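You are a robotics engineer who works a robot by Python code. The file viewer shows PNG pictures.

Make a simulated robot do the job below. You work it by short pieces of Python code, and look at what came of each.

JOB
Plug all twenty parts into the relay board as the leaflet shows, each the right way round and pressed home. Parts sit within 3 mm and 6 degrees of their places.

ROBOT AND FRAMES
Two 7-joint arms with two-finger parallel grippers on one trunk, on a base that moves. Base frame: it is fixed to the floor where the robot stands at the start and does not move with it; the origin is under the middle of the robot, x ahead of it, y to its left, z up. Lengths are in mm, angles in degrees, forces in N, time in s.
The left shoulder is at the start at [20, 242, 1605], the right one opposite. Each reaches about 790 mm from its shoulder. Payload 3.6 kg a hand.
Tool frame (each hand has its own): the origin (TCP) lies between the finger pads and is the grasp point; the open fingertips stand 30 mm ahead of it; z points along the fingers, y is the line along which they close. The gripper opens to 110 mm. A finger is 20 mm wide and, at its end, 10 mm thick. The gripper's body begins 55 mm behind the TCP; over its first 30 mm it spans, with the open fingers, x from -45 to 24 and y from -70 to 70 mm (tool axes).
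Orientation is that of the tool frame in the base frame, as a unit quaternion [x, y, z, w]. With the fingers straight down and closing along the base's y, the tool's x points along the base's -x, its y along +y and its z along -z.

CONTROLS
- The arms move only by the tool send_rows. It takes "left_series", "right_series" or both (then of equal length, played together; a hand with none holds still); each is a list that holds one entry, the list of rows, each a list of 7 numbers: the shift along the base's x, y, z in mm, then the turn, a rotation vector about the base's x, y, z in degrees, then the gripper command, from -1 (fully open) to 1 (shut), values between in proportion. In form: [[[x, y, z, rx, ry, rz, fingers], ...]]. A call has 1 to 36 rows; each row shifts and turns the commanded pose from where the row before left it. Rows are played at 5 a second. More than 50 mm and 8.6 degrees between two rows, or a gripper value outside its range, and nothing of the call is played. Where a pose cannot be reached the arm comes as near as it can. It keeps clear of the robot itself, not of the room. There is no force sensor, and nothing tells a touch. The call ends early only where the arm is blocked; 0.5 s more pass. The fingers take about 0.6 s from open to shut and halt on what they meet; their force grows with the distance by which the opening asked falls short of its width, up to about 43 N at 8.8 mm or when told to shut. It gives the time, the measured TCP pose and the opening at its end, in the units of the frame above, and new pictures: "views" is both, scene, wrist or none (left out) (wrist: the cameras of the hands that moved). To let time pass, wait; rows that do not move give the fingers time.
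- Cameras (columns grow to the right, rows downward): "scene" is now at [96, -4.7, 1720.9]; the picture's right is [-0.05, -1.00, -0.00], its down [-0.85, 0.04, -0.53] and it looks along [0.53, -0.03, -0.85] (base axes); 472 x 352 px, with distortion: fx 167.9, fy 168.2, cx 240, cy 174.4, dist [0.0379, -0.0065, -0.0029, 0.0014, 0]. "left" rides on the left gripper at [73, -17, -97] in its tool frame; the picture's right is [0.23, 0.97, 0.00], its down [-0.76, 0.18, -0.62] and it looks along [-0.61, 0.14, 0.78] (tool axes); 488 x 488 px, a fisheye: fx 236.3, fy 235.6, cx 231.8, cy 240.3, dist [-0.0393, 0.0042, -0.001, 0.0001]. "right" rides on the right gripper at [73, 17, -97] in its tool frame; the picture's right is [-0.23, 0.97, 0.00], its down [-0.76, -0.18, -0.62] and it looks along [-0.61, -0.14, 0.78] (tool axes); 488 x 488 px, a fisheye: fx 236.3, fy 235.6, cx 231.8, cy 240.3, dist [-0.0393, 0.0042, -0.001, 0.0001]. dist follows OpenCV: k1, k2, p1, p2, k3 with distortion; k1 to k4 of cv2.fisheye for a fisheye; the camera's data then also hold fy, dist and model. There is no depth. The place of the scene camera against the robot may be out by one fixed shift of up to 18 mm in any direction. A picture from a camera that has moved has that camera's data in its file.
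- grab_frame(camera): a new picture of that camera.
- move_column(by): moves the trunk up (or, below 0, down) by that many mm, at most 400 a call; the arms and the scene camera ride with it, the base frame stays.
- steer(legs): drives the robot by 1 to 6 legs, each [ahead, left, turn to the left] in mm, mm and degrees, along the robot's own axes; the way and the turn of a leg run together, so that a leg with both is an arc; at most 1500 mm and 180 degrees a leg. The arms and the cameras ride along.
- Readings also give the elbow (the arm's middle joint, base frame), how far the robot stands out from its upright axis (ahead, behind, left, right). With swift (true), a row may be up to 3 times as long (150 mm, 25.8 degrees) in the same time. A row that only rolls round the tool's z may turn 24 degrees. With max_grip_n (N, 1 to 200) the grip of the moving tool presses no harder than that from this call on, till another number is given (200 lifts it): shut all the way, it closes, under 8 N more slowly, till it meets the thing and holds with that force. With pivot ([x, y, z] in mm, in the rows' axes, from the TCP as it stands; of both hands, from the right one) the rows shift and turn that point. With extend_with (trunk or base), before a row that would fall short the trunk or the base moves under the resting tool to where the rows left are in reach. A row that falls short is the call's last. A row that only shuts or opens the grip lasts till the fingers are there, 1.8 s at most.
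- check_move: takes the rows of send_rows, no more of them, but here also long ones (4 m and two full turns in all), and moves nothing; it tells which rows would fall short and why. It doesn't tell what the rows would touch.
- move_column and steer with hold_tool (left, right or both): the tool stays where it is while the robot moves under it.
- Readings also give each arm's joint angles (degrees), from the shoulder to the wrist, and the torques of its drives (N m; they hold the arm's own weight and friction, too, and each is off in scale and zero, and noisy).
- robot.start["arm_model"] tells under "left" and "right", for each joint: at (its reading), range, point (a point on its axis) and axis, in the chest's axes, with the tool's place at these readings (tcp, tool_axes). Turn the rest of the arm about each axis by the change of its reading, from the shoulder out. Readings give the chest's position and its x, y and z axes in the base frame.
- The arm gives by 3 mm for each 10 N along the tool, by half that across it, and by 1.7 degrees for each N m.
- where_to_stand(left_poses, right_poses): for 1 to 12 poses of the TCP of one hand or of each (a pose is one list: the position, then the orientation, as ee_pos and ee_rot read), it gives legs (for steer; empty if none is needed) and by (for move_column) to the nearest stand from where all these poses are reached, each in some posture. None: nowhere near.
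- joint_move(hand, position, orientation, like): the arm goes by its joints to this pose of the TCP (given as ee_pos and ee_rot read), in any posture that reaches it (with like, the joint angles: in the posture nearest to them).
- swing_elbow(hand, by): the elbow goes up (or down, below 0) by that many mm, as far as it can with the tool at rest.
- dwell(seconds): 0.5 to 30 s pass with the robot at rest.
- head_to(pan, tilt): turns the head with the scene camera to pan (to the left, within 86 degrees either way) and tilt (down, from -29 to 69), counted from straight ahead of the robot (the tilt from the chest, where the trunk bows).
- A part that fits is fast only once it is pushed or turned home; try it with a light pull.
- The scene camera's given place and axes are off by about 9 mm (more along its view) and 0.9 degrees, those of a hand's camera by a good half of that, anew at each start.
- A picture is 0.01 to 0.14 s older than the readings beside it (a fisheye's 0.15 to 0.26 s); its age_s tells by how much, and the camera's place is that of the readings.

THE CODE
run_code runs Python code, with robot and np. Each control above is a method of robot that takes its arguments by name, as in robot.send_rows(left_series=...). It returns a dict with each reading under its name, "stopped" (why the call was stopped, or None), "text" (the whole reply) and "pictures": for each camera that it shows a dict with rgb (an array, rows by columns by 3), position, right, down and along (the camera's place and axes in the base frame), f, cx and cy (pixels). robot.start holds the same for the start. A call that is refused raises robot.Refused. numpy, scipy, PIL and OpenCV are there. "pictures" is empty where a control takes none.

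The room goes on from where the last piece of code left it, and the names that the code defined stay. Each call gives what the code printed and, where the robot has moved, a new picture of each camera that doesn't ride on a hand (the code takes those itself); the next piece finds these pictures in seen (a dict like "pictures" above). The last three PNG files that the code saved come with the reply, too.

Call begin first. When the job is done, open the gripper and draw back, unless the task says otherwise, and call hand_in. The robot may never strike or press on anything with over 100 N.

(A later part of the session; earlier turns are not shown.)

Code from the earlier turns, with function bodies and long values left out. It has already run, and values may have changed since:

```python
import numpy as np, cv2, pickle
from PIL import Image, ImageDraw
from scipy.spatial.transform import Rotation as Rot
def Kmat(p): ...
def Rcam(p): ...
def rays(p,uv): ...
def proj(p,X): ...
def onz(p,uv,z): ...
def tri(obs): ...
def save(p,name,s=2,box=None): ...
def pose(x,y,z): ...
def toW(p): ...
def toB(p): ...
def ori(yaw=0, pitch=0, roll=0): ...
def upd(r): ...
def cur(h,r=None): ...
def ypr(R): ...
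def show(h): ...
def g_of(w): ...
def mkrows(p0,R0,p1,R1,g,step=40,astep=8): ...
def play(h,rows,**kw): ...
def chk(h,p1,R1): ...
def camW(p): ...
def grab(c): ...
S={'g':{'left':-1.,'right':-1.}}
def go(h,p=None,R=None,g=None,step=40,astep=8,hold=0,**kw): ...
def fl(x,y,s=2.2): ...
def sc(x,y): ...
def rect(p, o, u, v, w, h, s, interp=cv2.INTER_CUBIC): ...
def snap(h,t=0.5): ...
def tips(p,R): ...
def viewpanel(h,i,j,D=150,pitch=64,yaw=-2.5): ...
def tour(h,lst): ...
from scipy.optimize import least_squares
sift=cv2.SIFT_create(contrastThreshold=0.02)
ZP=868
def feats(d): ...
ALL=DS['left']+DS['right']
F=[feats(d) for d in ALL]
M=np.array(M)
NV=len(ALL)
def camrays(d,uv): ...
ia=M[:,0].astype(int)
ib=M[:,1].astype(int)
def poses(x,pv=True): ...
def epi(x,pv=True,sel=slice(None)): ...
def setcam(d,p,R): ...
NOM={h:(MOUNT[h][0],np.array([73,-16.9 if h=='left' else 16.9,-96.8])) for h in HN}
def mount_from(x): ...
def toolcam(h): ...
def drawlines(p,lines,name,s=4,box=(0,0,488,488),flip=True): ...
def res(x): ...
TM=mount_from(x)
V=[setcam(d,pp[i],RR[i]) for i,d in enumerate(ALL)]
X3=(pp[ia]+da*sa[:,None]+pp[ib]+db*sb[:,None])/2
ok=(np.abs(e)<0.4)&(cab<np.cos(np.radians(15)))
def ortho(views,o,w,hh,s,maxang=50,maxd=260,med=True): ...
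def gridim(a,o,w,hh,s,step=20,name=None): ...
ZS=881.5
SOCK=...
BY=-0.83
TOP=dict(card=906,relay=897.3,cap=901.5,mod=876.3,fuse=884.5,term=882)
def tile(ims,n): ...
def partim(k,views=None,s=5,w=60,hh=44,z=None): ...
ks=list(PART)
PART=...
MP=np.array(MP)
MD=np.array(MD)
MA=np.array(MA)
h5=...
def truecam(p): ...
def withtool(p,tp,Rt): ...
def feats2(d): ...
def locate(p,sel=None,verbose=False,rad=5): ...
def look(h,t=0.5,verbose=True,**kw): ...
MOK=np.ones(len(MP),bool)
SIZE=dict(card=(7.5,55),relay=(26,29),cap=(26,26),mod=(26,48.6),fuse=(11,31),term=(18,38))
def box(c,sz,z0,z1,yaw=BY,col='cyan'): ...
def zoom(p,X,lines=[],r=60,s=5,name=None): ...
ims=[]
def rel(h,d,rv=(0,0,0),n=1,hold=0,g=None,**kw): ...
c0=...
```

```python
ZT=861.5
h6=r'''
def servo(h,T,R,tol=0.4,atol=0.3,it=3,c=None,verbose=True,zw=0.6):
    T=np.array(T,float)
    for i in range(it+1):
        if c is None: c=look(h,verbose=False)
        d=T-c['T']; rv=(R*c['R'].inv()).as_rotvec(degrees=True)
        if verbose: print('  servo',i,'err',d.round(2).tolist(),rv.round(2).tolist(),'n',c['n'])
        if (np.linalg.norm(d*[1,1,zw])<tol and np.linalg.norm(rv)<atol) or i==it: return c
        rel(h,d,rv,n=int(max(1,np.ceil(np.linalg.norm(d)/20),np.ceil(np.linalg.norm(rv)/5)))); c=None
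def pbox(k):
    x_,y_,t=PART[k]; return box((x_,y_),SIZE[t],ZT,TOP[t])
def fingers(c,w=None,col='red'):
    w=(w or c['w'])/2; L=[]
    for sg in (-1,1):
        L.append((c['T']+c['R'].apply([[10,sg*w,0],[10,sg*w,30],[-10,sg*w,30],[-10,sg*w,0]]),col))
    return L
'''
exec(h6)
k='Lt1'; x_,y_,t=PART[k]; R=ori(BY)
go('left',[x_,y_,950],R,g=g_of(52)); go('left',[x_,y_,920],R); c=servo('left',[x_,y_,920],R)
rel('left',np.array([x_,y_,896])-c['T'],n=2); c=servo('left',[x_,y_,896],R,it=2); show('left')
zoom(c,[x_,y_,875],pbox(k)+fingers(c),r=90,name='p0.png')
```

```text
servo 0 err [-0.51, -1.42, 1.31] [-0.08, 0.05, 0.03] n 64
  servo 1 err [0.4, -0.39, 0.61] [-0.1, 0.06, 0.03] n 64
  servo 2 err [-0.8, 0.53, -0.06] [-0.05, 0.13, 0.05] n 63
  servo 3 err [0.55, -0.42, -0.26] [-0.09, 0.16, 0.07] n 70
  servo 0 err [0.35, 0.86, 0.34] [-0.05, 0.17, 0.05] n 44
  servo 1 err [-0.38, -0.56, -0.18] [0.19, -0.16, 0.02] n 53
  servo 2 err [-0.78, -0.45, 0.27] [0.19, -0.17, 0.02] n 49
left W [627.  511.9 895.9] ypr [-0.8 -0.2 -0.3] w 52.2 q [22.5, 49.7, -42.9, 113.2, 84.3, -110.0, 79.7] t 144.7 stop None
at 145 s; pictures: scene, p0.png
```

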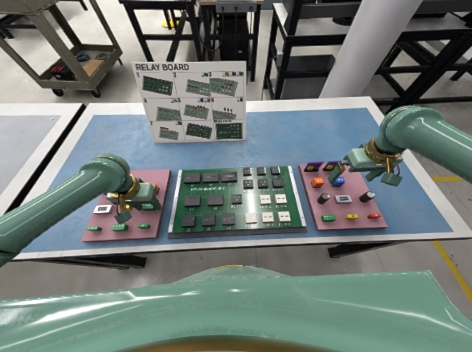

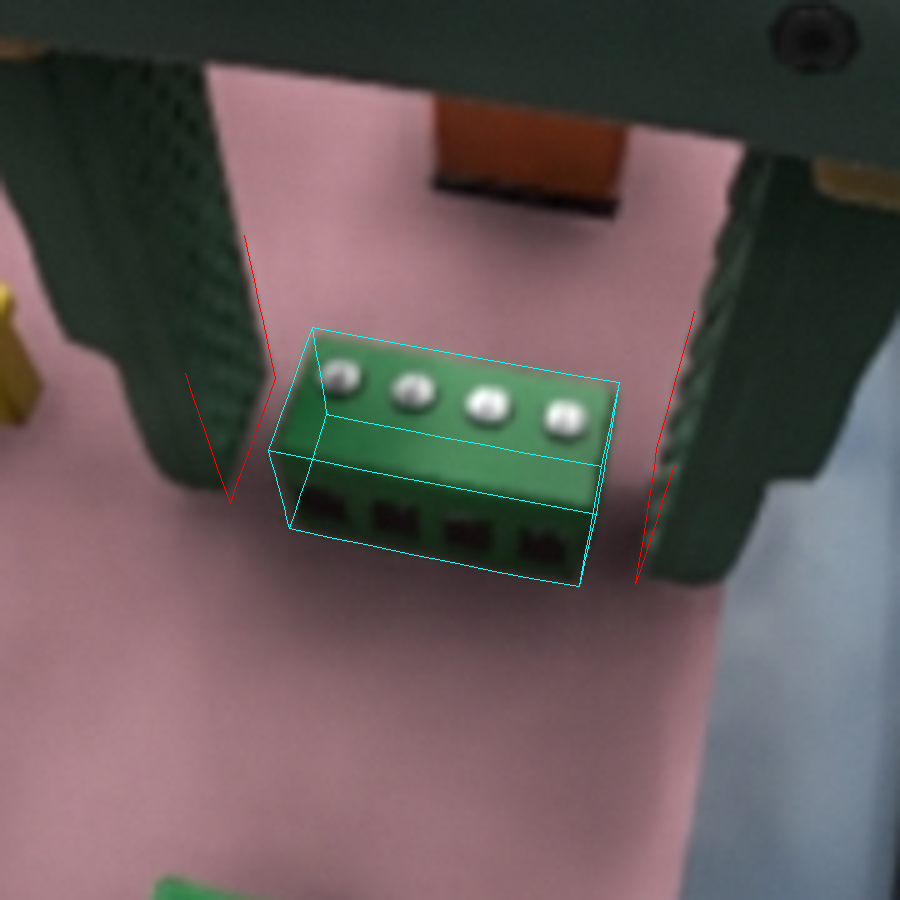

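```python
def tq(h): return np.array(S['r'][h+'_joint torques'])
rel('left',(0,0,0),g=1.,hold=2); c1=look('left'); show('left'); print(tq('left'))
rel('left',(0,0,6),n=3); c2=look('left'); show('left'); print(tq('left'))
rel('left',(0,0,24),n=4); c3=look('left'); show('left'); print(tq('left'))
def held(c,off,sz,hgt,col='cyan',Rp=None):
    # off: top centre in the tool frame
    q=np.array([[a*sz[0]/2,b*sz[1]/2,0] for a,b in [(1,1),(1,-1),(-1,-1),(-1,1),(1,1)]])
    f=lambda P: c['T']+c['R'].apply((Rp.apply(P) if Rp is not None else P)+off)
    return [(f(q),col),(f(q+[0,0,hgt]),col)]+[(f(np.array([a,a+[0,0,hgt]])),col) for a in q[:4]]
off=c1['R'].inv().apply(np.array([x_,y_,TOP[t]])-c1['T']); print(off)
tile([zoom(cc,cc['T']+[0,0,-20],held(cc,off,SIZE[t],TOP[t]-ZT),r=50,s=4) for cc in (c1,c2,c3)],3).save('p0.png')
```

```text
loc 54 / 60 shift [0.29, -0.47, -0.07, -0.04, -0.0, -0.04] T [628.04, 511.93, 895.51] ypr [-0.84, -0.25, -0.08]
left W [627.7 512.1 895.8] ypr [-0.8 -0.3 -0.3] w 36.6 q [22.5, 49.7, -43.0, 113.1, 84.3, -110.0, 79.7] t 146.2 stop None
[ 9.6  9.   4.2  5.2  0.  -0.1 -0. ]
loc 56 / 60 shift [-0.82, -0.72, -0.4, -0.01, 0.0, -0.08] T [628.25, 512.18, 901.35] ypr [-0.84, -0.28, -0.14]
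left W [629.1 512.8 902.3] ypr [-0.8 -0.3 -0.3] w 36.6 q [23.1, 50.2, -43.0, 113.9, 85.5, -110.8, 80.6] t 147.6 stop None
[10.   8.   4.2  5.2  0.   0.  -0. ]
loc 68 / 71 shift [0.78, -0.52, -0.29, -0.01, -0.01, -0.05] T [628.35, 512.88, 925.86] ypr [-0.89, -0.28, -0.15]
left W [627.8 512.5 926.3] ypr [-0.8 -0.3 -0.3] w 36.6 q [24.8, 51.6, -41.9, 117.1, 90.4, -115.2, 84.3] t 149.3 stop None
[10.1  8.2  4.3  4.9  0.   0.  -0. ]
[ 0.5 -0.1 13.5]
at 149 s; pictures: scene, p0.png
```

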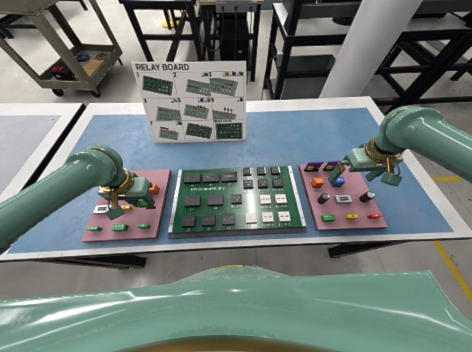

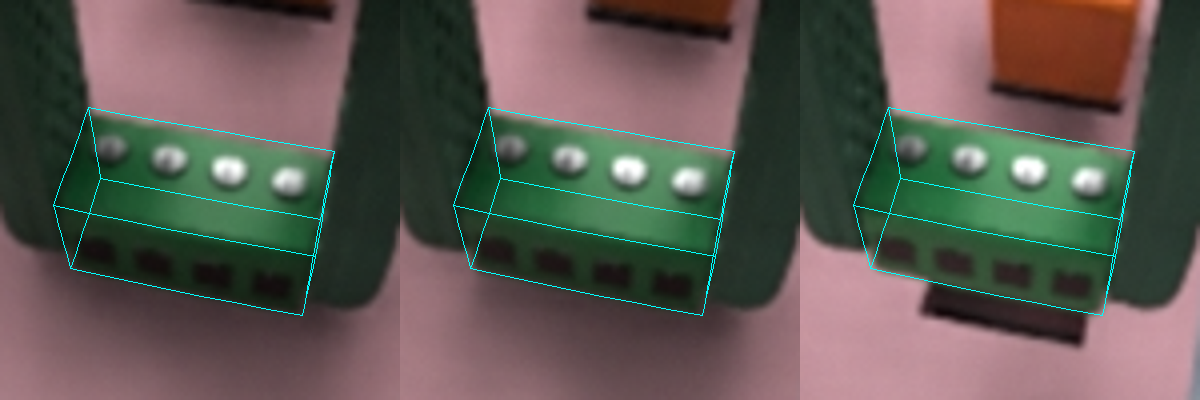

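```python
OFF={'left':off}
go('left',[640,480,990],ori(BY))
print(chk('left',[660,340,1020],ori(-90,50)),chk('right',[660,200,1030],ori(90,50)))
```

```text
every row is in reach every row is in reach
at 150 s; pictures: scene
```

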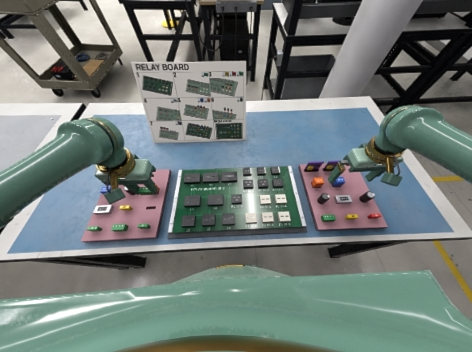

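```python
go('left',[660,340,1030],ori(-90,55)); show('left'); print(toW(S['r']['left_elbow']))
go('right',[660,215,1030],ori(90,50)); show('right'); print(toW(S['r']['right_elbow']))
cr=look('right'); cl=look('left',t=0)
Pb=cl['T']+cl['R'].apply(off+[0,0,20])
a=zoom(cr,Pb,[],r=40,s=7); b=zoom(cr,Pb,held(cl,off,SIZE['term'],20.5),r=40,s=7); tile([a,b],2).save('p0.png')
save(cr['rgb'][::-1,::-1].copy(),'p1.png',1.5)
```

```text
left W [ 658.6  340.4 1032.9] ypr [-89.9  55.2  -0.3] w 36.6 q [19.7, 32.0, -22.0, 113.5, 111.5, -94.3, -23.7] t 153.1 stop None
[ 417.8  633.3 1050.3]
right W [ 661.9  216.9 1029.9] ypr [90.  49.8  0.1] w 110.2 q [30.4, 23.9, -38.3, 111.9, 96.8, -90.5, -11.7] t 156.2 stop None
[ 468.2 -117.1 1051.4]
loc 99 / 105 shift [0.63, 0.5, 0.31, 0.02, -0.01, 0.08] T [662.26, 217.32, 1029.92] ypr [90.16, 49.83, -0.12]
loc 94 / 95 shift [0.48, -1.12, -0.06, -0.03, -0.0, 0.05] T [659.25, 339.68, 1031.72] ypr [-89.66, 55.19, -0.29]
at 157 s; pictures: scene, p0.png, p1.png
```

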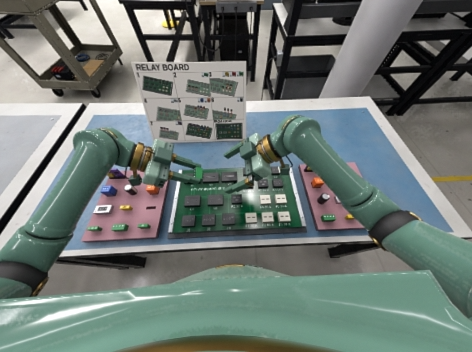

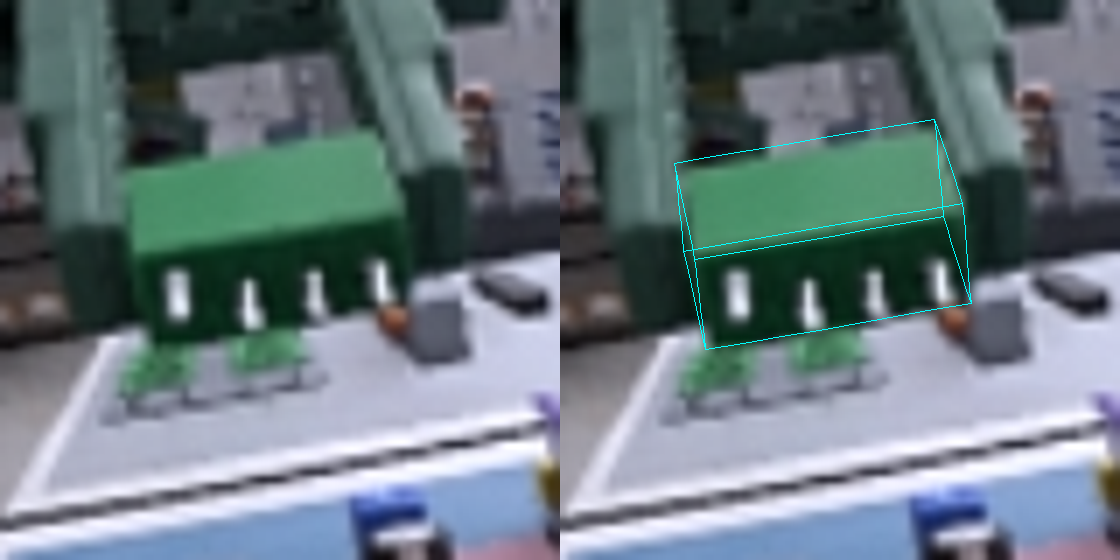

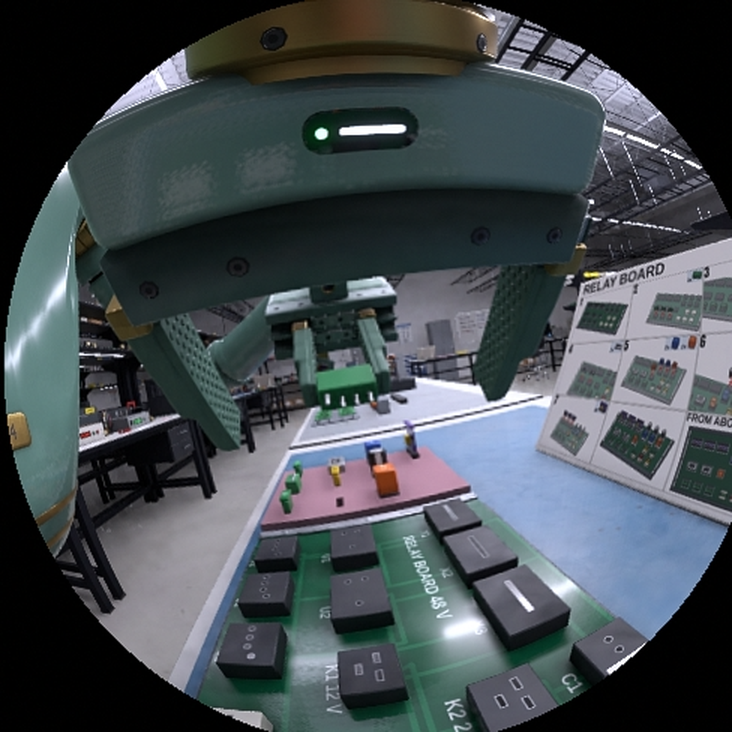

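```python
h7=r'''
def servo(h,T,R,tol=0.45,atol=0.35,it=3,c=None,verbose=True,zw=0.4):
    T=np.array(T,float); log=[]
    for i in range(it+1):
        if c is None: c=look(h,verbose=False)
        d=T-c['T']; rv=(R*c['R'].inv()).as_rotvec(degrees=True)
        log.append(f"{d.round(1).tolist()}/{np.linalg.norm(rv):.1f}d/n{c['n']}")
        if (np.linalg.norm(d*[1,1,zw])<tol and np.linalg.norm(rv)<atol) or i==it: break
        nd=np.linalg.norm(d); gain=0.6 if nd<1.2 else (0.8 if nd<3 else 1)
        rel(h,d*gain,rv*(0.7 if np.linalg.norm(rv)<1 else 1),n=int(max(1,np.ceil(nd/20),np.ceil(np.linalg.norm(rv)/5)))); c=None
    if verbose: print('  servo',' '.join(log))
    return c
def seatT(s,t,off,R):
    return np.array([*SOCK[s],ZS+TOP[t]-ZT])-R.apply(off)
'''
exec(h7)
go('right',[650,-50,1000],ori(30,10)); go('right',[600,-87,980],ori())
R=ori(BY); Ts=seatT('J1','term',off,R); print(Ts)
go('left',[600,372,990],R); go('left',Ts+[0,0,25],R); c=look('left'); rel('left',Ts+[0,0,13]-c['T'],n=2); c=servo('left',Ts+[0,0,13],R); show('left'); print(tq('left'))
zoom(c,c['T']+[0,0,-25],held(c,off,SIZE['term'],20.5)+box(SOCK['J1'],(36,41),865.3,ZS,col='yellow'),r=80,name='p0.png')
```

```text
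[570.4 372.7 915.5]
loc 42 / 42 shift [0.2, -0.05, 0.42, -0.02, -0.01, 0.01] T [568.93, 373.72, 940.33] ypr [-0.8, -0.12, -0.12]
  servo [-0.2, -0.1, -0.4]/0.2d/n45
left W [570.9 372.7 928.6] ypr [-0.8 -0.2 -0.3] w 36.6 q [31.5, 35.3, -60.7, 125.2, 90.1, -130.4, 117.1] t 166.1 stop None
[10.3  3.   3.6  6.1  0.1  0.   0. ]
at 166 s; pictures: scene, p0.png
```

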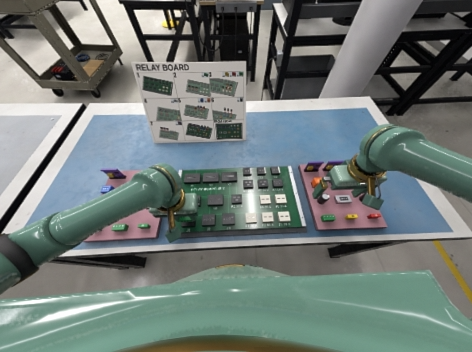

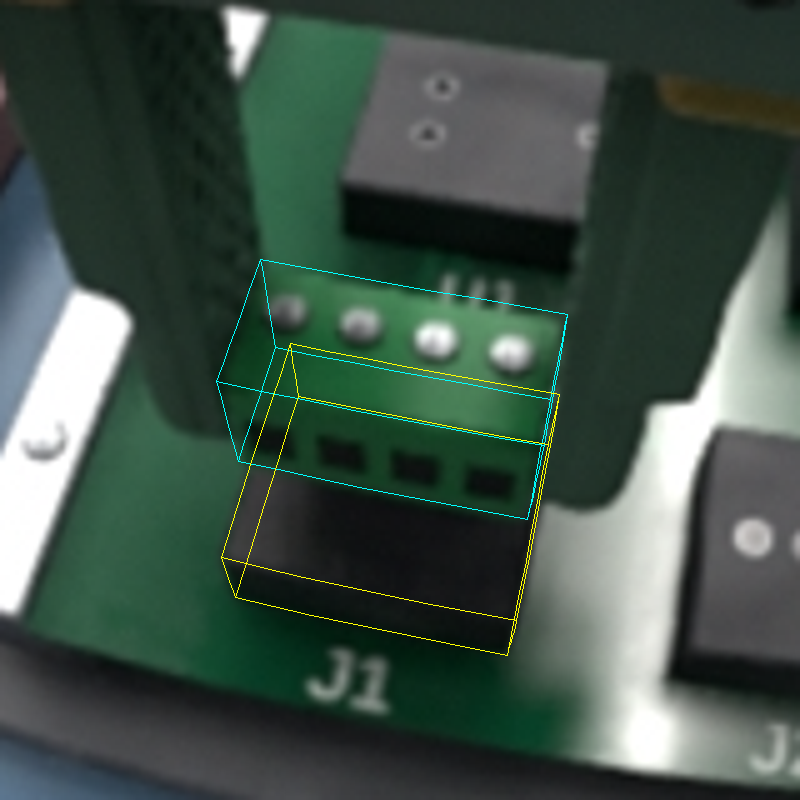

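```python
h8=r'''
def toolrect(c,off,w,hh,s=6):
    tc=setcam(c,TM[c['cam']][1],TM[c['cam']][0].as_matrix())
    return rect(tc,off,[0,-1,0],[1,0,0],w,hh,s)
def slip(c,cref,off,w=24,hh=12,s=6):
    f=lambda a: (lambda g: g-cv2.GaussianBlur(g,(0,0),12))(a.astype(np.float32))
    a=f(toolrect(cref,off,w+12,hh+12,s))[6*s:-6*s,6*s:-6*s]; b=f(toolrect(c,off,w+12,hh+12,s))
    m=cv2.matchTemplate(b,np.ascontiguousarray(a),cv2.TM_CCOEFF_NORMED); _,mx,_,l=cv2.minMaxLoc(m)
    return np.array([(l[1]-6*s)/s,-(l[0]-6*s)/s,mx])   # apparent shift along tool x, y
def down(h,steps,zc,cref,off,Ts,**kw):
    for dz in steps:
        rel(h,(0,0,dz),n=max(1,int(abs(dz)/2))); zc+=dz; c=look(h,verbose=False)
        print(f"cmd {zc-Ts[2]:.1f} at",(c['T']-Ts).round(2).tolist(),'ypr',ypr(c['R']).round(1).tolist(),'slip',slip(c,cref,off,**kw).round(2).tolist(),'tq',tq(h)[:5],S['r']['stopped'],c['n'])
    return c,zc
'''
exec(h8); cref=c
c,zc=down('left',[-3,-3,-3,-3,-2],c['T'][2],cref,off,Ts)
zoom(c,c['T']+[0,0,-25],held(c,off,SIZE['term'],20.5)+box(SOCK['J1'],(36,41),865.3,ZS,col='yellow'),r=80,name='p0.png')
```

```text
cmd 10.4 at [0.53, -0.08, 11.11] ypr [-0.7, -0.2, -0.1] slip [0.0, 0.0, 1.0] tq [10.1  2.7  3.5  5.9  0. ] None 42
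cmd 7.4 at [0.77, 0.07, 8.18] ypr [-0.8, -0.2, -0.2] slip [0.0, 0.0, 1.0] tq [ 9.6  3.   3.2  5.5 -0. ] None 40
cmd 4.4 at [0.62, 0.07, 7.06] ypr [-0.7, -0.2, -0.1] slip [0.0, 0.0, 1.0] tq [ 8.3  2.8  2.9  4.6 -0.1] None 38
cmd 1.4 at [0.65, 0.08, 5.33] ypr [-0.7, -0.2, 0.0] slip [0.0, 0.0, 1.0] tq [7.4 1.8 2.3 3.6 0. ] None 43
cmd -0.6 at [0.73, 0.17, 4.56] ypr [-0.8, -0.3, -0.1] slip [0.0, 0.0, 1.0] tq [ 7.2  2.9  2.2  2.4 -0.4] None 47
at 171 s; pictures: scene, p0.png
```

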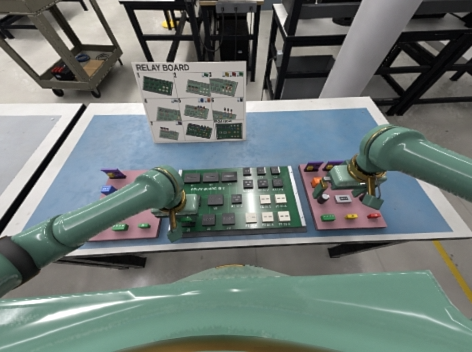

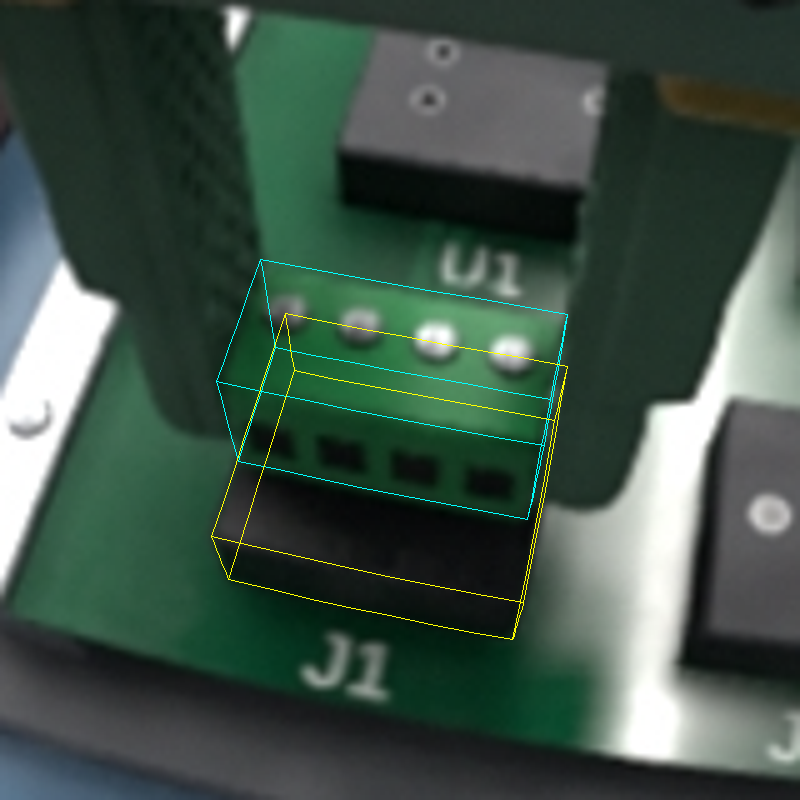

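```python
c,zc=down('left',[-2,-2,-2,-2],zc,cref,off,Ts)
zoom(c,c['T']+[0,0,-25],held(c,off,SIZE['term'],20.5)+box(SOCK['J1'],(36,41),865.3,ZS,col='yellow'),r=80,name='p0.png')
```

```text
cmd -2.6 at [0.53, 0.26, 1.93] ypr [-0.8, -0.1, -0.2] slip [0.0, 0.0, 1.0] tq [ 6.8  2.9  2.2  2.9 -0.2] None 38
cmd -4.6 at [0.67, 0.22, 0.1] ypr [-0.8, -0.2, -0.1] slip [0.0, 0.0, 1.0] tq [ 7.5  3.5  2.4  2.2 -0.5] None 38
cmd -6.6 at [0.58, 0.18, 0.05] ypr [-0.7, -0.2, -0.1] slip [0.0, 0.0, 1.0] tq [ 5.4  3.9  1.4  1.  -0.3] None 39
cmd -8.6 at [0.58, 0.17, 0.08] ypr [-0.7, -0.2, -0.1] slip [0.0, 0.0, 1.0] tq [ 5.   4.6  1.2 -0.3 -0.6] None 41
at 175 s; pictures: scene, p0.png
```

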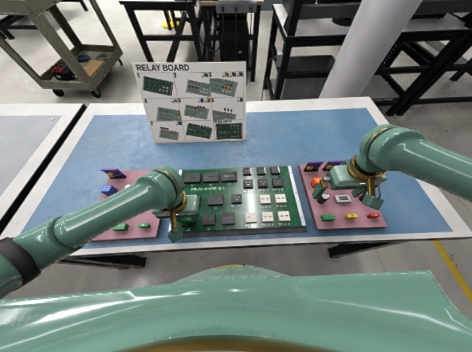

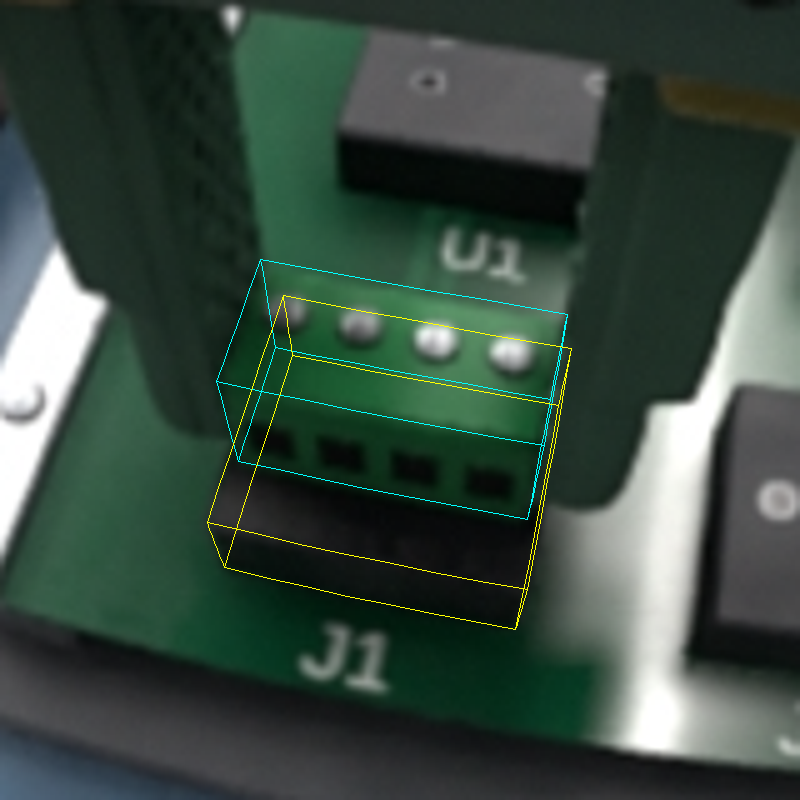

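```python
c,zc=down('left',[8,2],zc,cref,off,Ts)
c,zc=down('left',[-2],zc,cref,off,Ts)
rel('left',(0,0,0),g=g_of(50),hold=2); rel('left',(0,0,35),n=3); c=look('left'); show('left')
zoom(c,[*SOCK['J1'],890],box(SOCK['J1'],SIZE['term'],ZS,ZS+20.5),r=60,s=6,name='p0.png')
DONE={'J1':'Lt1'}
def forget(k):
    x_,y_,t=PART[k]; MOK[(np.abs(MP[:,0]-x_)<25)&(np.abs(MP[:,1]-y_)<32)]=False
forget('Lt1')
```

```text
cmd -0.6 at [0.63, 0.2, 0.06] ypr [-0.8, -0.2, -0.1] slip [0.0, 0.0, 1.0] tq [11.3  0.9  4.1  6.5 -0.2] None 44
cmd 1.4 at [0.72, 0.21, 0.1] ypr [-0.8, -0.4, -0.1] slip [0.0, 0.0, 0.99] tq [13.   0.6  5.   8.  -0.2] None 44
cmd -0.6 at [0.61, 0.16, 0.06] ypr [-0.8, -0.2, -0.0] slip [0.0, 0.0, 1.0] tq [11.   0.8  3.9  7.1  0. ] None 45
loc 45 / 50 shift [0.69, 0.33, 0.02, -0.03, -0.01, 0.04] T [571.09, 371.77, 951.0] ypr [-0.76, -0.32, -0.44]
left W [569.9 370.9 951.1] ypr [-0.8 -0.2 -0.6] w 49.8 q [35.2, 35.9, -61.4, 127.7, 96.4, -133.6, 122.2] t 180.5 stop None
at 180 s; pictures: scene, p0.png
```

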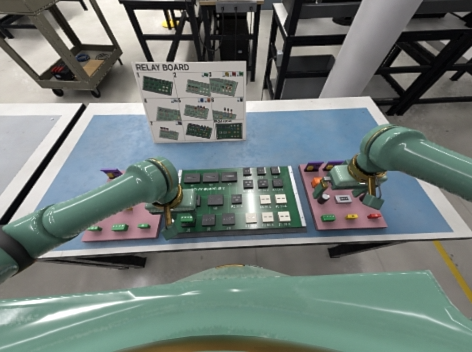

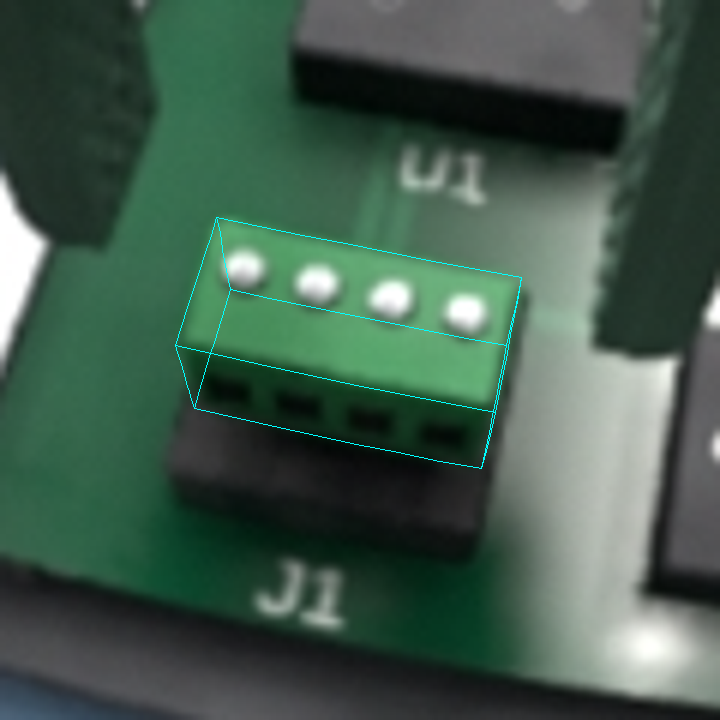

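```python
h9=r'''
DEPTH=dict(term=16,fuse=16,mod=11.5,relay=22,cap=22,card=18)
HOLD={}
class Halt(Exception): pass
def safe(h,p,R,**kw):
    t=chk(h,p,R)
    if 'every row' not in t: raise Halt(t)
    r=go(h,p,R,**kw)
    if r['stopped']: raise Halt(r['stopped'])
    e=toW(r[h+'_elbow'])
    if e[2]<1000: print('LOW ELBOW',e)
def travel(h,xy,R,z,**kw):
    p,R0=cur(h)
    if p[2]<z-6: safe(h,[p[0],p[1],z],R0)
    safe(h,[xy[0],xy[1],z],R,**kw)
def pick(h,k,yaw=0,zt=975,extra=14,close=True):
    x_,y_,t=PART[k]; R=ori(BY+yaw); wd=SIZE[t][1 if abs(yaw)<45 else 0]
    travel(h,(x_,y_),R,zt,g=g_of(wd+extra))
    z1=TOP[t]+30+8; zg=TOP[t]+30-DEPTH[t]
    safe(h,[x_,y_,z1],R); c=servo(h,[x_,y_,z1],R,tol=0.8,it=2)
    rel(h,np.array([x_,y_,zg])-c['T'],n=3); c=servo(h,[x_,y_,zg],R,tol=0.6,it=2)
    im0=zoom(c,[x_,y_,TOP[t]-8],pbox(k),r=50,s=4)
    if not close: return im0
    return grasp(h,k,yaw,im0)
def grasp(h,k,yaw=0,im0=None):
    x_,y_,t=PART[k]; wd=SIZE[t][1 if abs(yaw)<45 else 0]
    rel(h,(0,0,0),g=1.,hold=2); c1=look(h,verbose=False)
    off=c1['R'].inv().apply(np.array([x_,y_,TOP[t]])-c1['T'])
    rel(h,(0,0,12),n=4); rel(h,(0,0,18),n=2); forget(k); c3=look(h,verbose=False)
    sl=slip(c3,c1,off,*SL(t,yaw)); print(k,'width',c1['w'],c3['w'],'off',off.round(2).tolist(),'slip',sl.round(2).tolist(),'n',c1['n'],'ypr',ypr(c1['R']))
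    off[1]=0
    HOLD[h]=dict(k=k,t=t,off=off,yaw=yaw,c1=c1,c3=c3)
    if abs(c3['w']-wd)>4: raise Halt('width')
    sz=SIZE[t] if abs(yaw)<45 else SIZE[t][::-1]
    return [im0,zoom(c3,c3['T']+c3['R'].apply(off+[0,0,8]),held(c3,off,sz,TOP[t]-ZT),r=50,s=4)]
def SL(t,yaw):
    a=dict(term=(24,12),fuse=(22,12),mod=(36,20),relay=(20,20),cap=(16,22),card=(40,10))[t]
    return a if abs(yaw)<45 else a[::-1]
def hover(h,s,zt=975,hv=14,dyaw=0):
    H=HOLD[h]; t=H['t']; off=H['off']; R=ori(BY+H['yaw']+dyaw); Ts=seatT(s,t,off,R); H.update(s=s,Ts=Ts,R=R)
    travel(h,Ts[:2],R,max(zt,Ts[2]+30)); safe(h,Ts+[0,0,hv+10],R); c=look(h,verbose=False)
    rel(h,Ts+[0,0,hv]-c['T'],(R*c['R'].inv()).as_rotvec(degrees=True),n=2); c=servo(h,Ts+[0,0,hv],R,it=4)
    H['cref']=c; H['zc']=c['T'][2]; sl=slip(c,H['c3'],off,*SL(t,H['yaw'])); print('  hover slip',sl.round(2).tolist())
    if c['n']<10 or np.linalg.norm((c['T']-Ts)[:2])>0.9: raise Halt('not aligned')
    return c
def step(h,dz,dxy=(0,0)):
    H=HOLD[h]; r=rel(h,(*dxy,dz),n=max(1,int(abs(dz)/2))); H['zc']+=dz; c=look(h,verbose=False); d=c['T']-H['Ts']
    sl=slip(c,H['cref'],H['off'],*SL(H['t'],H['yaw'])); H['c']=c
    print(f"  cmd {H['zc']-H['Ts'][2]:.1f} at",d.round(1).tolist(),'ypr',ypr(c['R']),'slip',sl.round(2).tolist(),'tq',tq(h)[[0,3]],r['stopped'] or '',c['n'])
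    return d,sl
def press(h,maxdef=12,pin=9):
    H=HOLD[h]; zs=H['Ts'][2]
    d,sl=step(h,zs+pin-3-H['zc']); d,sl=step(h,-4)
    last=d[2]; seated=0
    for i in range(12):
        df=d[2]-(H['zc']-zs)
        if d[2]<0.8 and df>6.5 and seated>=1: return True
        if df>maxdef or (d[2]>pin-1.5 and df>8) or np.abs(sl[:2]).max()>1.2: raise Halt('stuck')
        d,sl=step(h,-3 if d[2]>0.8 else -2.5)
        if d[2]<0.8 and last-d[2]<0.3: seated+=1
        last=d[2]
    raise Halt('no seat')
def release(h,extra=10,lift=40):
    H=HOLD[h]; t=H['t']; s=H['s']; z0=H['c']['T'][2]
    d,sl=step(h,z0+1.5-H['zc'])
    if d[2]+H['Ts'][2]-z0>0.6: raise Halt('came up on pull')
    rel(h,(0,0,-1.8)); wd=SIZE[t][1 if abs(H['yaw'])<45 else 0]
    rel(h,(0,0,0),g=g_of(wd+extra),hold=2); rel(h,(0,0,lift),n=4); c=look(h,verbose=False)
    DONE[s]=H['k']; HOLD[h]=None; H['after']=c; LOG[s]=H
    return zoom(c,[*SOCK[s],ZS+(TOP[t]-ZT)/2],box(SOCK[s],SIZE[t],ZS,ZS+TOP[t]-ZT),r=50,s=4)
def job(h,k,s,yaw=0,zt=975,name='p0.png',extra=10,pin=9,hv=14):
    ims=[]
    try:
        ims+=pick(h,k,yaw,zt); hover(h,s,zt,hv); press(h,pin=pin); ims.append(release(h,extra))
    except Halt as e:
        print('HALT',e); c=look(h); ims.append(zoom(c,c['T']+[0,0,-25],r=50,s=4)); tile(ims,3).save(name); return False
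    tile(ims,3).save(name); return True
'''
exec(h9); LOG={}
job('left','Lt2','J2')
```

```text
servo [0.3, -0.8, -1.4]/0.2d/n5 [1.1, 1.0, 0.0]/0.2d/n0 [-1.2, -0.6, 0.6]/0.2d/n13
  servo [-0.4, 0.3, 1.0]/0.4d/n0 [0.2, -0.7, -0.6]/0.3d/n0 [0.3, -0.6, -0.6]/0.3d/n0
Lt2 width 36.7 36.7 off [0.11, -0.17, 14.07] slip [0.0, 0.0, 1.0] n 8 ypr [-0.9  0.1 -0. ]
  servo [0.8, 1.1, -0.2]/0.3d/n40 [-0.0, 0.6, 0.4]/0.3d/n33 [-0.0, 0.8, 0.3]/0.3d/n41 [1.1, -0.2, -0.4]/0.3d/n39 [0.8, -0.2, -0.2]/0.3d/n33
  hover slip [0.0, 0.0, 0.95]
  cmd 6.0 at [0.7, 0.2, 7.4] ypr [-0.7  0.   0.1] slip [0.0, 0.0, 1.0] tq [8.7 5.2]  30
  cmd 2.0 at [0.5, 0.1, 5.5] ypr [-0.7  0.1  0.3] slip [0.0, 0.0, 0.99] tq [7.1 3.8]  40
  cmd -1.0 at [0.6, 0.1, 4.5] ypr [-0.8  0.2  0.3] slip [0.0, 0.0, 0.99] tq [5. 3.]  39
  cmd -4.0 at [0.7, 0.0, 0.1] ypr [-0.7  0.2  0.2] slip [0.0, 0.0, 0.99] tq [4.7 3.3]  45
  cmd -6.5 at [0.8, 0.2, 0.0] ypr [-0.8 -0.   0.1] slip [0.0, 0.0, 0.99] tq [4.2 1.1]  38
  cmd 1.5 at [0.8, 0.2, 0.0] ypr [-0.8 -0.1  0.1] slip [0.0, 0.0, 0.99] tq [10.   7.4]  50
at 213 s; pictures: scene, p0.png
```

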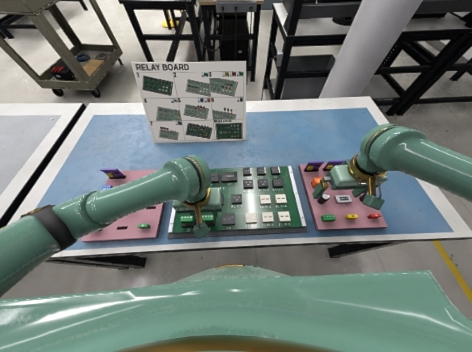

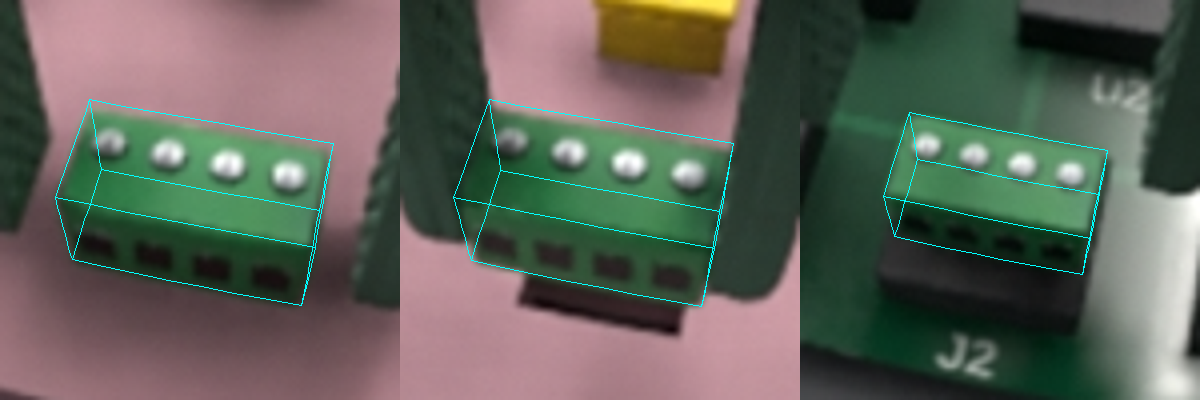

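```python
TPL={k:ortho(V,[*PART[k][:2],TOP[PART[k][2]]],60,40,6,maxang=55) for k in PART}
h10=r'''
TS=dict(term=(30,11),fuse=(22,9),mod=(36,20),relay=(22,18),cap=(28,20),card=(44,12))
def partfind(c,k,P):
    # where the top centre of part k really is, near P (bench frame), given the picture's pose
    t=PART[k][2]; w,hh=TS[t]; s=6
    f=lambda a: (lambda g: g-cv2.GaussianBlur(g,(0,0),12))(a.astype(np.float32))
    a=f(TPL[k])[int((40-hh)*3):int((40+hh)*3),int((60-w)*3):int((60+w)*3)]
    b=f(rect(c,P,[0,-1,0],[-1,0,0],w+8,hh+8,s))
    m=cv2.matchTemplate(b,np.ascontiguousarray(a),cv2.TM_CCOEFF_NORMED); _,mx,_,l=cv2.minMaxLoc(m)
    return np.array([-(l[1]-4*s)/s,-(l[0]-4*s)/s,0]),mx
_look=look
def looktray(h,k):
    c=_look(h,verbose=False); x_,y_,t=PART[k]
    d,mx=partfind(c,k,[x_,y_,TOP[t]]); c['pf']=(d,mx)
    if c['n']<15 and mx>0.6 and np.abs(d).max()<2.5:
        n=c['n']; c=withtool(c,c['T']-d,c['R']); c['n']=-round(mx*100)
    return c
def servo(h,T,R,tol=0.45,atol=0.35,it=3,c=None,verbose=True,zw=0.4,k=None):
    T=np.array(T,float); log=[]
    for i in range(it+1):
        if c is None: c=looktray(h,k) if k else look(h,verbose=False)
        d=T-c['T']; rv=(R*c['R'].inv()).as_rotvec(degrees=True)
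        log.append(f"{d.round(1).tolist()}/{np.linalg.norm(rv):.1f}d/n{c['n']}")
        if (np.linalg.norm(d*[1,1,zw])<tol and np.linalg.norm(rv)<atol) or i==it: break
        nd=np.linalg.norm(d); gain=0.6 if nd<1.2 else (0.8 if nd<3 else 1)
        rel(h,d*gain,rv*(0.7 if np.linalg.norm(rv)<1 else 1),n=int(max(1,np.ceil(nd/20),np.ceil(np.linalg.norm(rv)/5)))); c=None
    if verbose: print('  servo',' '.join(log),c.get('pf',''))
    return c
def pick(h,k,yaw=0,zt=975,extra=14,close=True):
    x_,y_,t=PART[k]; R=ori(BY+yaw); wd=SIZE[t][1 if abs(yaw)<45 else 0]
    travel(h,(x_,y_),R,zt,g=g_of(wd+extra))
    z1=TOP[t]+30+8; zg=TOP[t]+30-DEPTH[t]
    safe(h,[x_,y_,z1],R); c=servo(h,[x_,y_,z1],R,tol=0.8,it=2,k=k)
    rel(h,np.array([x_,y_,zg])-c['T'],n=3); c=servo(h,[x_,y_,zg],R,tol=0.6,it=2,k=k)
    im0=zoom(c,[x_,y_,TOP[t]-8],pbox(k),r=50,s=4)
    if not close: return im0
    return grasp(h,k,yaw,im0)
def grasp(h,k,yaw=0,im0=None):
    x_,y_,t=PART[k]; wd=SIZE[t][1 if abs(yaw)<45 else 0]
    rel(h,(0,0,0),g=1.,hold=2); c1=look(h,verbose=False)
    P=np.array([x_,y_,TOP[t]]); d,mx=partfind(c1,k,P)
    if mx>0.55 and np.abs(d).max()<2.5: P=P+d
    off=c1['R'].inv().apply(P-c1['T'])
    rel(h,(0,0,12),n=4); rel(h,(0,0,18),n=2); forget(k); c3=look(h,verbose=False)
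    sl=slip(c3,c1,off,*SL(t,yaw)); print(k,'width',c1['w'],c3['w'],'off',off.round(2).tolist(),'pf',d,round(mx,2),'slip',sl.round(2).tolist(),'n',c1['n'],'ypr',ypr(c1['R']))
    off[1]=0
    HOLD[h]=dict(k=k,t=t,off=off,yaw=yaw,c1=c1,c3=c3)
    if abs(c3['w']-wd)>4: raise Halt('width')
    sz=SIZE[t] if abs(yaw)<45 else SIZE[t][::-1]
    return [im0,zoom(c3,c3['T']+c3['R'].apply(off+[0,0,8]),held(c3,off,sz,TOP[t]-ZT),r=50,s=4)]
'''
exec(h10)
H=LOG['J2']; print(partfind(H['c1'],'Lt2',[*PART['Lt2'][:2],882]),partfind(H['after'],'Lt2',[*SOCK['J2'],902]))
travel('left',(620,560),ori(),975)
print(chk('right',[568,242,975],ori()))
```

```text
(array([0.5, 0. , 0. ]), 0.8507108688354492) (array([1., 0., 0.]), 0.9135764837265015)
every row is in reach
at 216 s; pictures: scene
```

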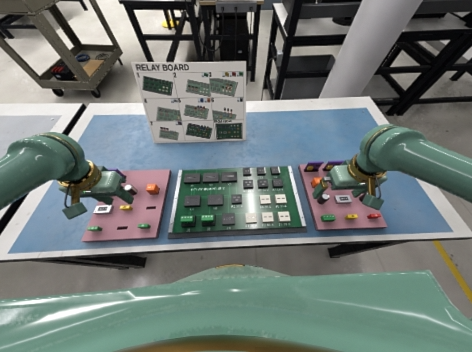

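```python
DZ={'term':1.7}
TPL['Rt']=ortho(V,[*PART['Rt'][:2],883.7],60,40,6,maxang=55); TPL['Lt2']=ortho(V,[*PART['Lt2'][:2],883.7],60,40,6,maxang=55)
_pf=partfind
def partfind(c,k,P): return _pf(c,k,np.array(P,float)+[0,0,DZ.get(PART[k][2],0)])
print(partfind(H['c1'],'Lt2',[*PART['Lt2'][:2],882]),partfind(H['after'],'Lt2',[*SOCK['J2'],902]))
job('right','Rt','J3')
```

```text
(array([-0.8, -0.3,  0. ]), 0.8519840836524963) (array([ 0. , -0.2,  0. ]), 0.9176813364028931)
  servo [-1.5, -1.7, -1.2]/0.3d/n22 [0.1, -0.0, -0.2]/0.2d/n16 (array([-0.3,  0.8,  0. ]), 0.8923163414001465)
  servo [1.3, 0.1, -0.2]/0.3d/n22 [-0.1, 0.2, -0.1]/0.2d/n17 (array([-0.3,  0.8,  0. ]), 0.8515345454216003)
Rt width 36.8 36.8 off [-0.25, 0.59, 14.58] pf [0.5 0.5 0. ] 0.87 slip [0.0, 0.0, 0.97] n 20 ypr [-1.  -0.1 -0.1]
  servo [-0.2, 0.9, 0.0]/0.3d/n58 [-0.4, 0.7, 0.2]/0.4d/n56 [0.4, 0.5, 0.7]/0.4d/n62 [0.0, 0.2, 0.5]/0.3d/n60 
  hover slip [0.17, 0.0, 0.87]
  cmd 6.0 at [-0.2, 0.2, 7.6] ypr [-1.   0.4  0. ] slip [0.0, 0.0, 0.99] tq [8.9 4.6]  65
  cmd 2.0 at [-0.1, 0.3, 5.7] ypr [-1.   0.4 -0. ] slip [0.0, 0.0, 0.99] tq [8.5 3.3]  59
  cmd -1.0 at [0.1, 0.3, 4.2] ypr [-1.   0.2 -0. ] slip [0.0, 0.0, 0.99] tq [8.  2.6]  51
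  cmd -4.0 at [-0.4, 0.3, 3.1] ypr [-1.   0.6 -0. ] slip [0.0, 0.0, 0.99] tq [6.1 2. ]  49
  cmd -7.0 at [-0.2, 0.3, -0.8] ypr [-1.   0.5 -0.1] slip [0.0, 0.0, 0.95] tq [6.  2.7]  42
  cmd -9.5 at [-0.1, 0.3, -1.0] ypr [-1.   0.3 -0.1] slip [0.0, 0.0, 0.94] tq [5.7 1.1]  50
  cmd 0.5 at [-0.1, 0.2, -0.9] ypr [-1.   0.3  0. ] slip [0.0, 0.0, 0.99] tq [11.7  6.2]  49
at 245 s; pictures: scene, p0.png
```

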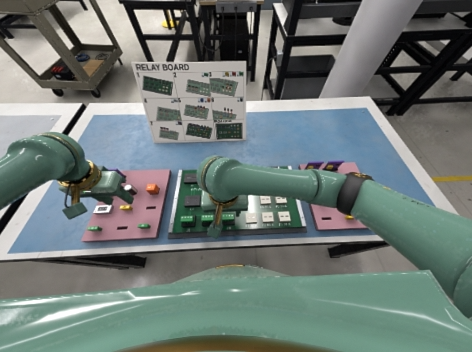

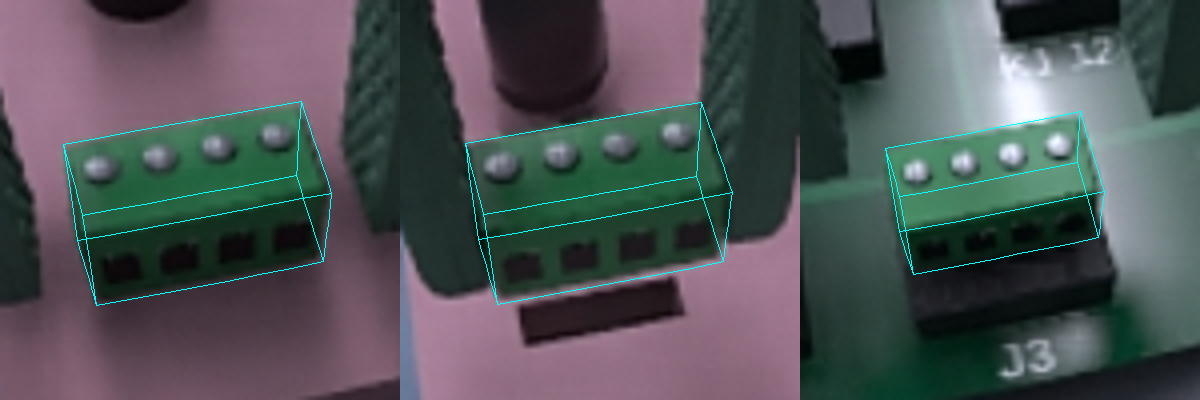

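```python
ims=pick('right','Rred'); c=hover('right','F2',hv=17); H=HOLD['right']
ims.append(zoom(c,c['T']+[0,0,-25],held(c,H['off'],SIZE['fuse'],23)+box(SOCK['F2'],(32,36),865.3,ZS,col='yellow'),r=50,s=4)); tile(ims,3).save('p0.png')
```

```text
servo [0.2, -1.4, 1.5]/0.4d/n-79 [-0.5, 0.3, 1.1]/0.4d/n-78 [-0.2, -0.4, -0.8]/0.1d/n-76 (array([ 0. , -0.7,  0. ]), 0.7595950961112976)
  servo [-1.1, -0.3, 0.7]/0.1d/n-81 [-0.8, -0.1, 0.6]/0.1d/n-79 [0.4, -0.2, -0.6]/0.1d/n-77 (array([ 0. , -0.5,  0. ]), 0.7747423648834229)
Rred width 29.9 29.9 off [-0.43, 0.46, 14.26] pf [-0.2  0.   0. ] 0.75 slip [0.0, 0.0, 0.96] n 15 ypr [-0.8 -0.2  0.1]
  servo [-0.2, 0.5, 1.0]/0.0d/n80 [-0.7, -0.7, 0.2]/0.1d/n72 [-0.7, -0.6, 0.3]/0.1d/n81 [-0.7, -0.6, 0.3]/0.1d/n82 [0.2, 0.3, 0.6]/0.1d/n77 
  hover slip [0.0, 0.0, 0.85]
at 269 s; pictures: scene, p0.png
```

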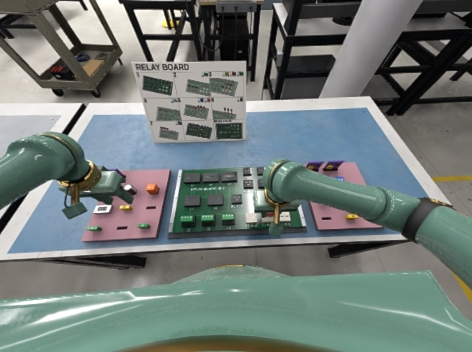

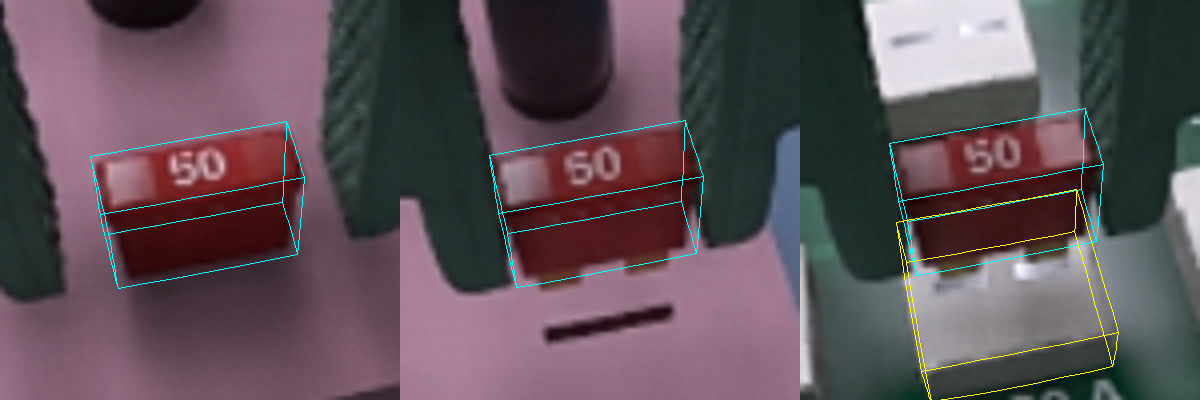

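```python
def finish(h,pin=9,extra=10,name='p0.png',**kw):
    try:
        press(h,pin=pin,**kw); a=zoom(HOLD[h]['c'],HOLD[h]['c']['T']+[0,0,-25],r=50,s=4); tile([a,release(h,extra)],3).save(name); return True
    except Halt as e:
        print('HALT',e); c=look(h); zoom(c,c['T']+[0,0,-25],r=60,s=6,name=name); return False
step('right',-4); finish('right',pin=11)
```

```text
cmd 12.4 at [0.0, -0.8, 12.9] ypr [-0.8 -0.1 -0.1] slip [0.0, 0.0, 0.93] tq [9.3 4.7]  75
  cmd 8.0 at [0.4, 0.1, 9.3] ypr [-0.8 -0.  -0.1] slip [0.0, 0.0, 0.83] tq [7.8 4.1]  81
  cmd 4.0 at [0.2, -0.1, 6.6] ypr [-0.9  0.2  0. ] slip [0.17, 0.0, 0.84] tq [7.7 4.2]  81
  cmd 1.0 at [0.1, -0.1, 5.0] ypr [-0.9  0.3 -0. ] slip [0.0, 0.0, 0.79] tq [7.  2.9]  93
  cmd -2.0 at [0.2, -0.3, 2.5] ypr [-0.8  0.3  0.2] slip [0.33, 0.0, 0.65] tq [5.6 2.8]  80
  cmd -5.0 at [0.3, -0.4, -0.2] ypr [-0.9  0.3  0.3] slip [0.33, 0.0, 0.66] tq [5.8 2.5]  75
  cmd -7.5 at [0.2, -0.2, -0.4] ypr [-0.9  0.3 -0. ] slip [0.33, 0.0, 0.65] tq [4.4 1.2]  69
  cmd 1.1 at [0.3, -0.4, -0.4] ypr [-0.9  0.3  0.2] slip [0.33, 0.0, 0.64] tq [8.5 5.4]  73
at 281 s; pictures: scene, p0.png
```

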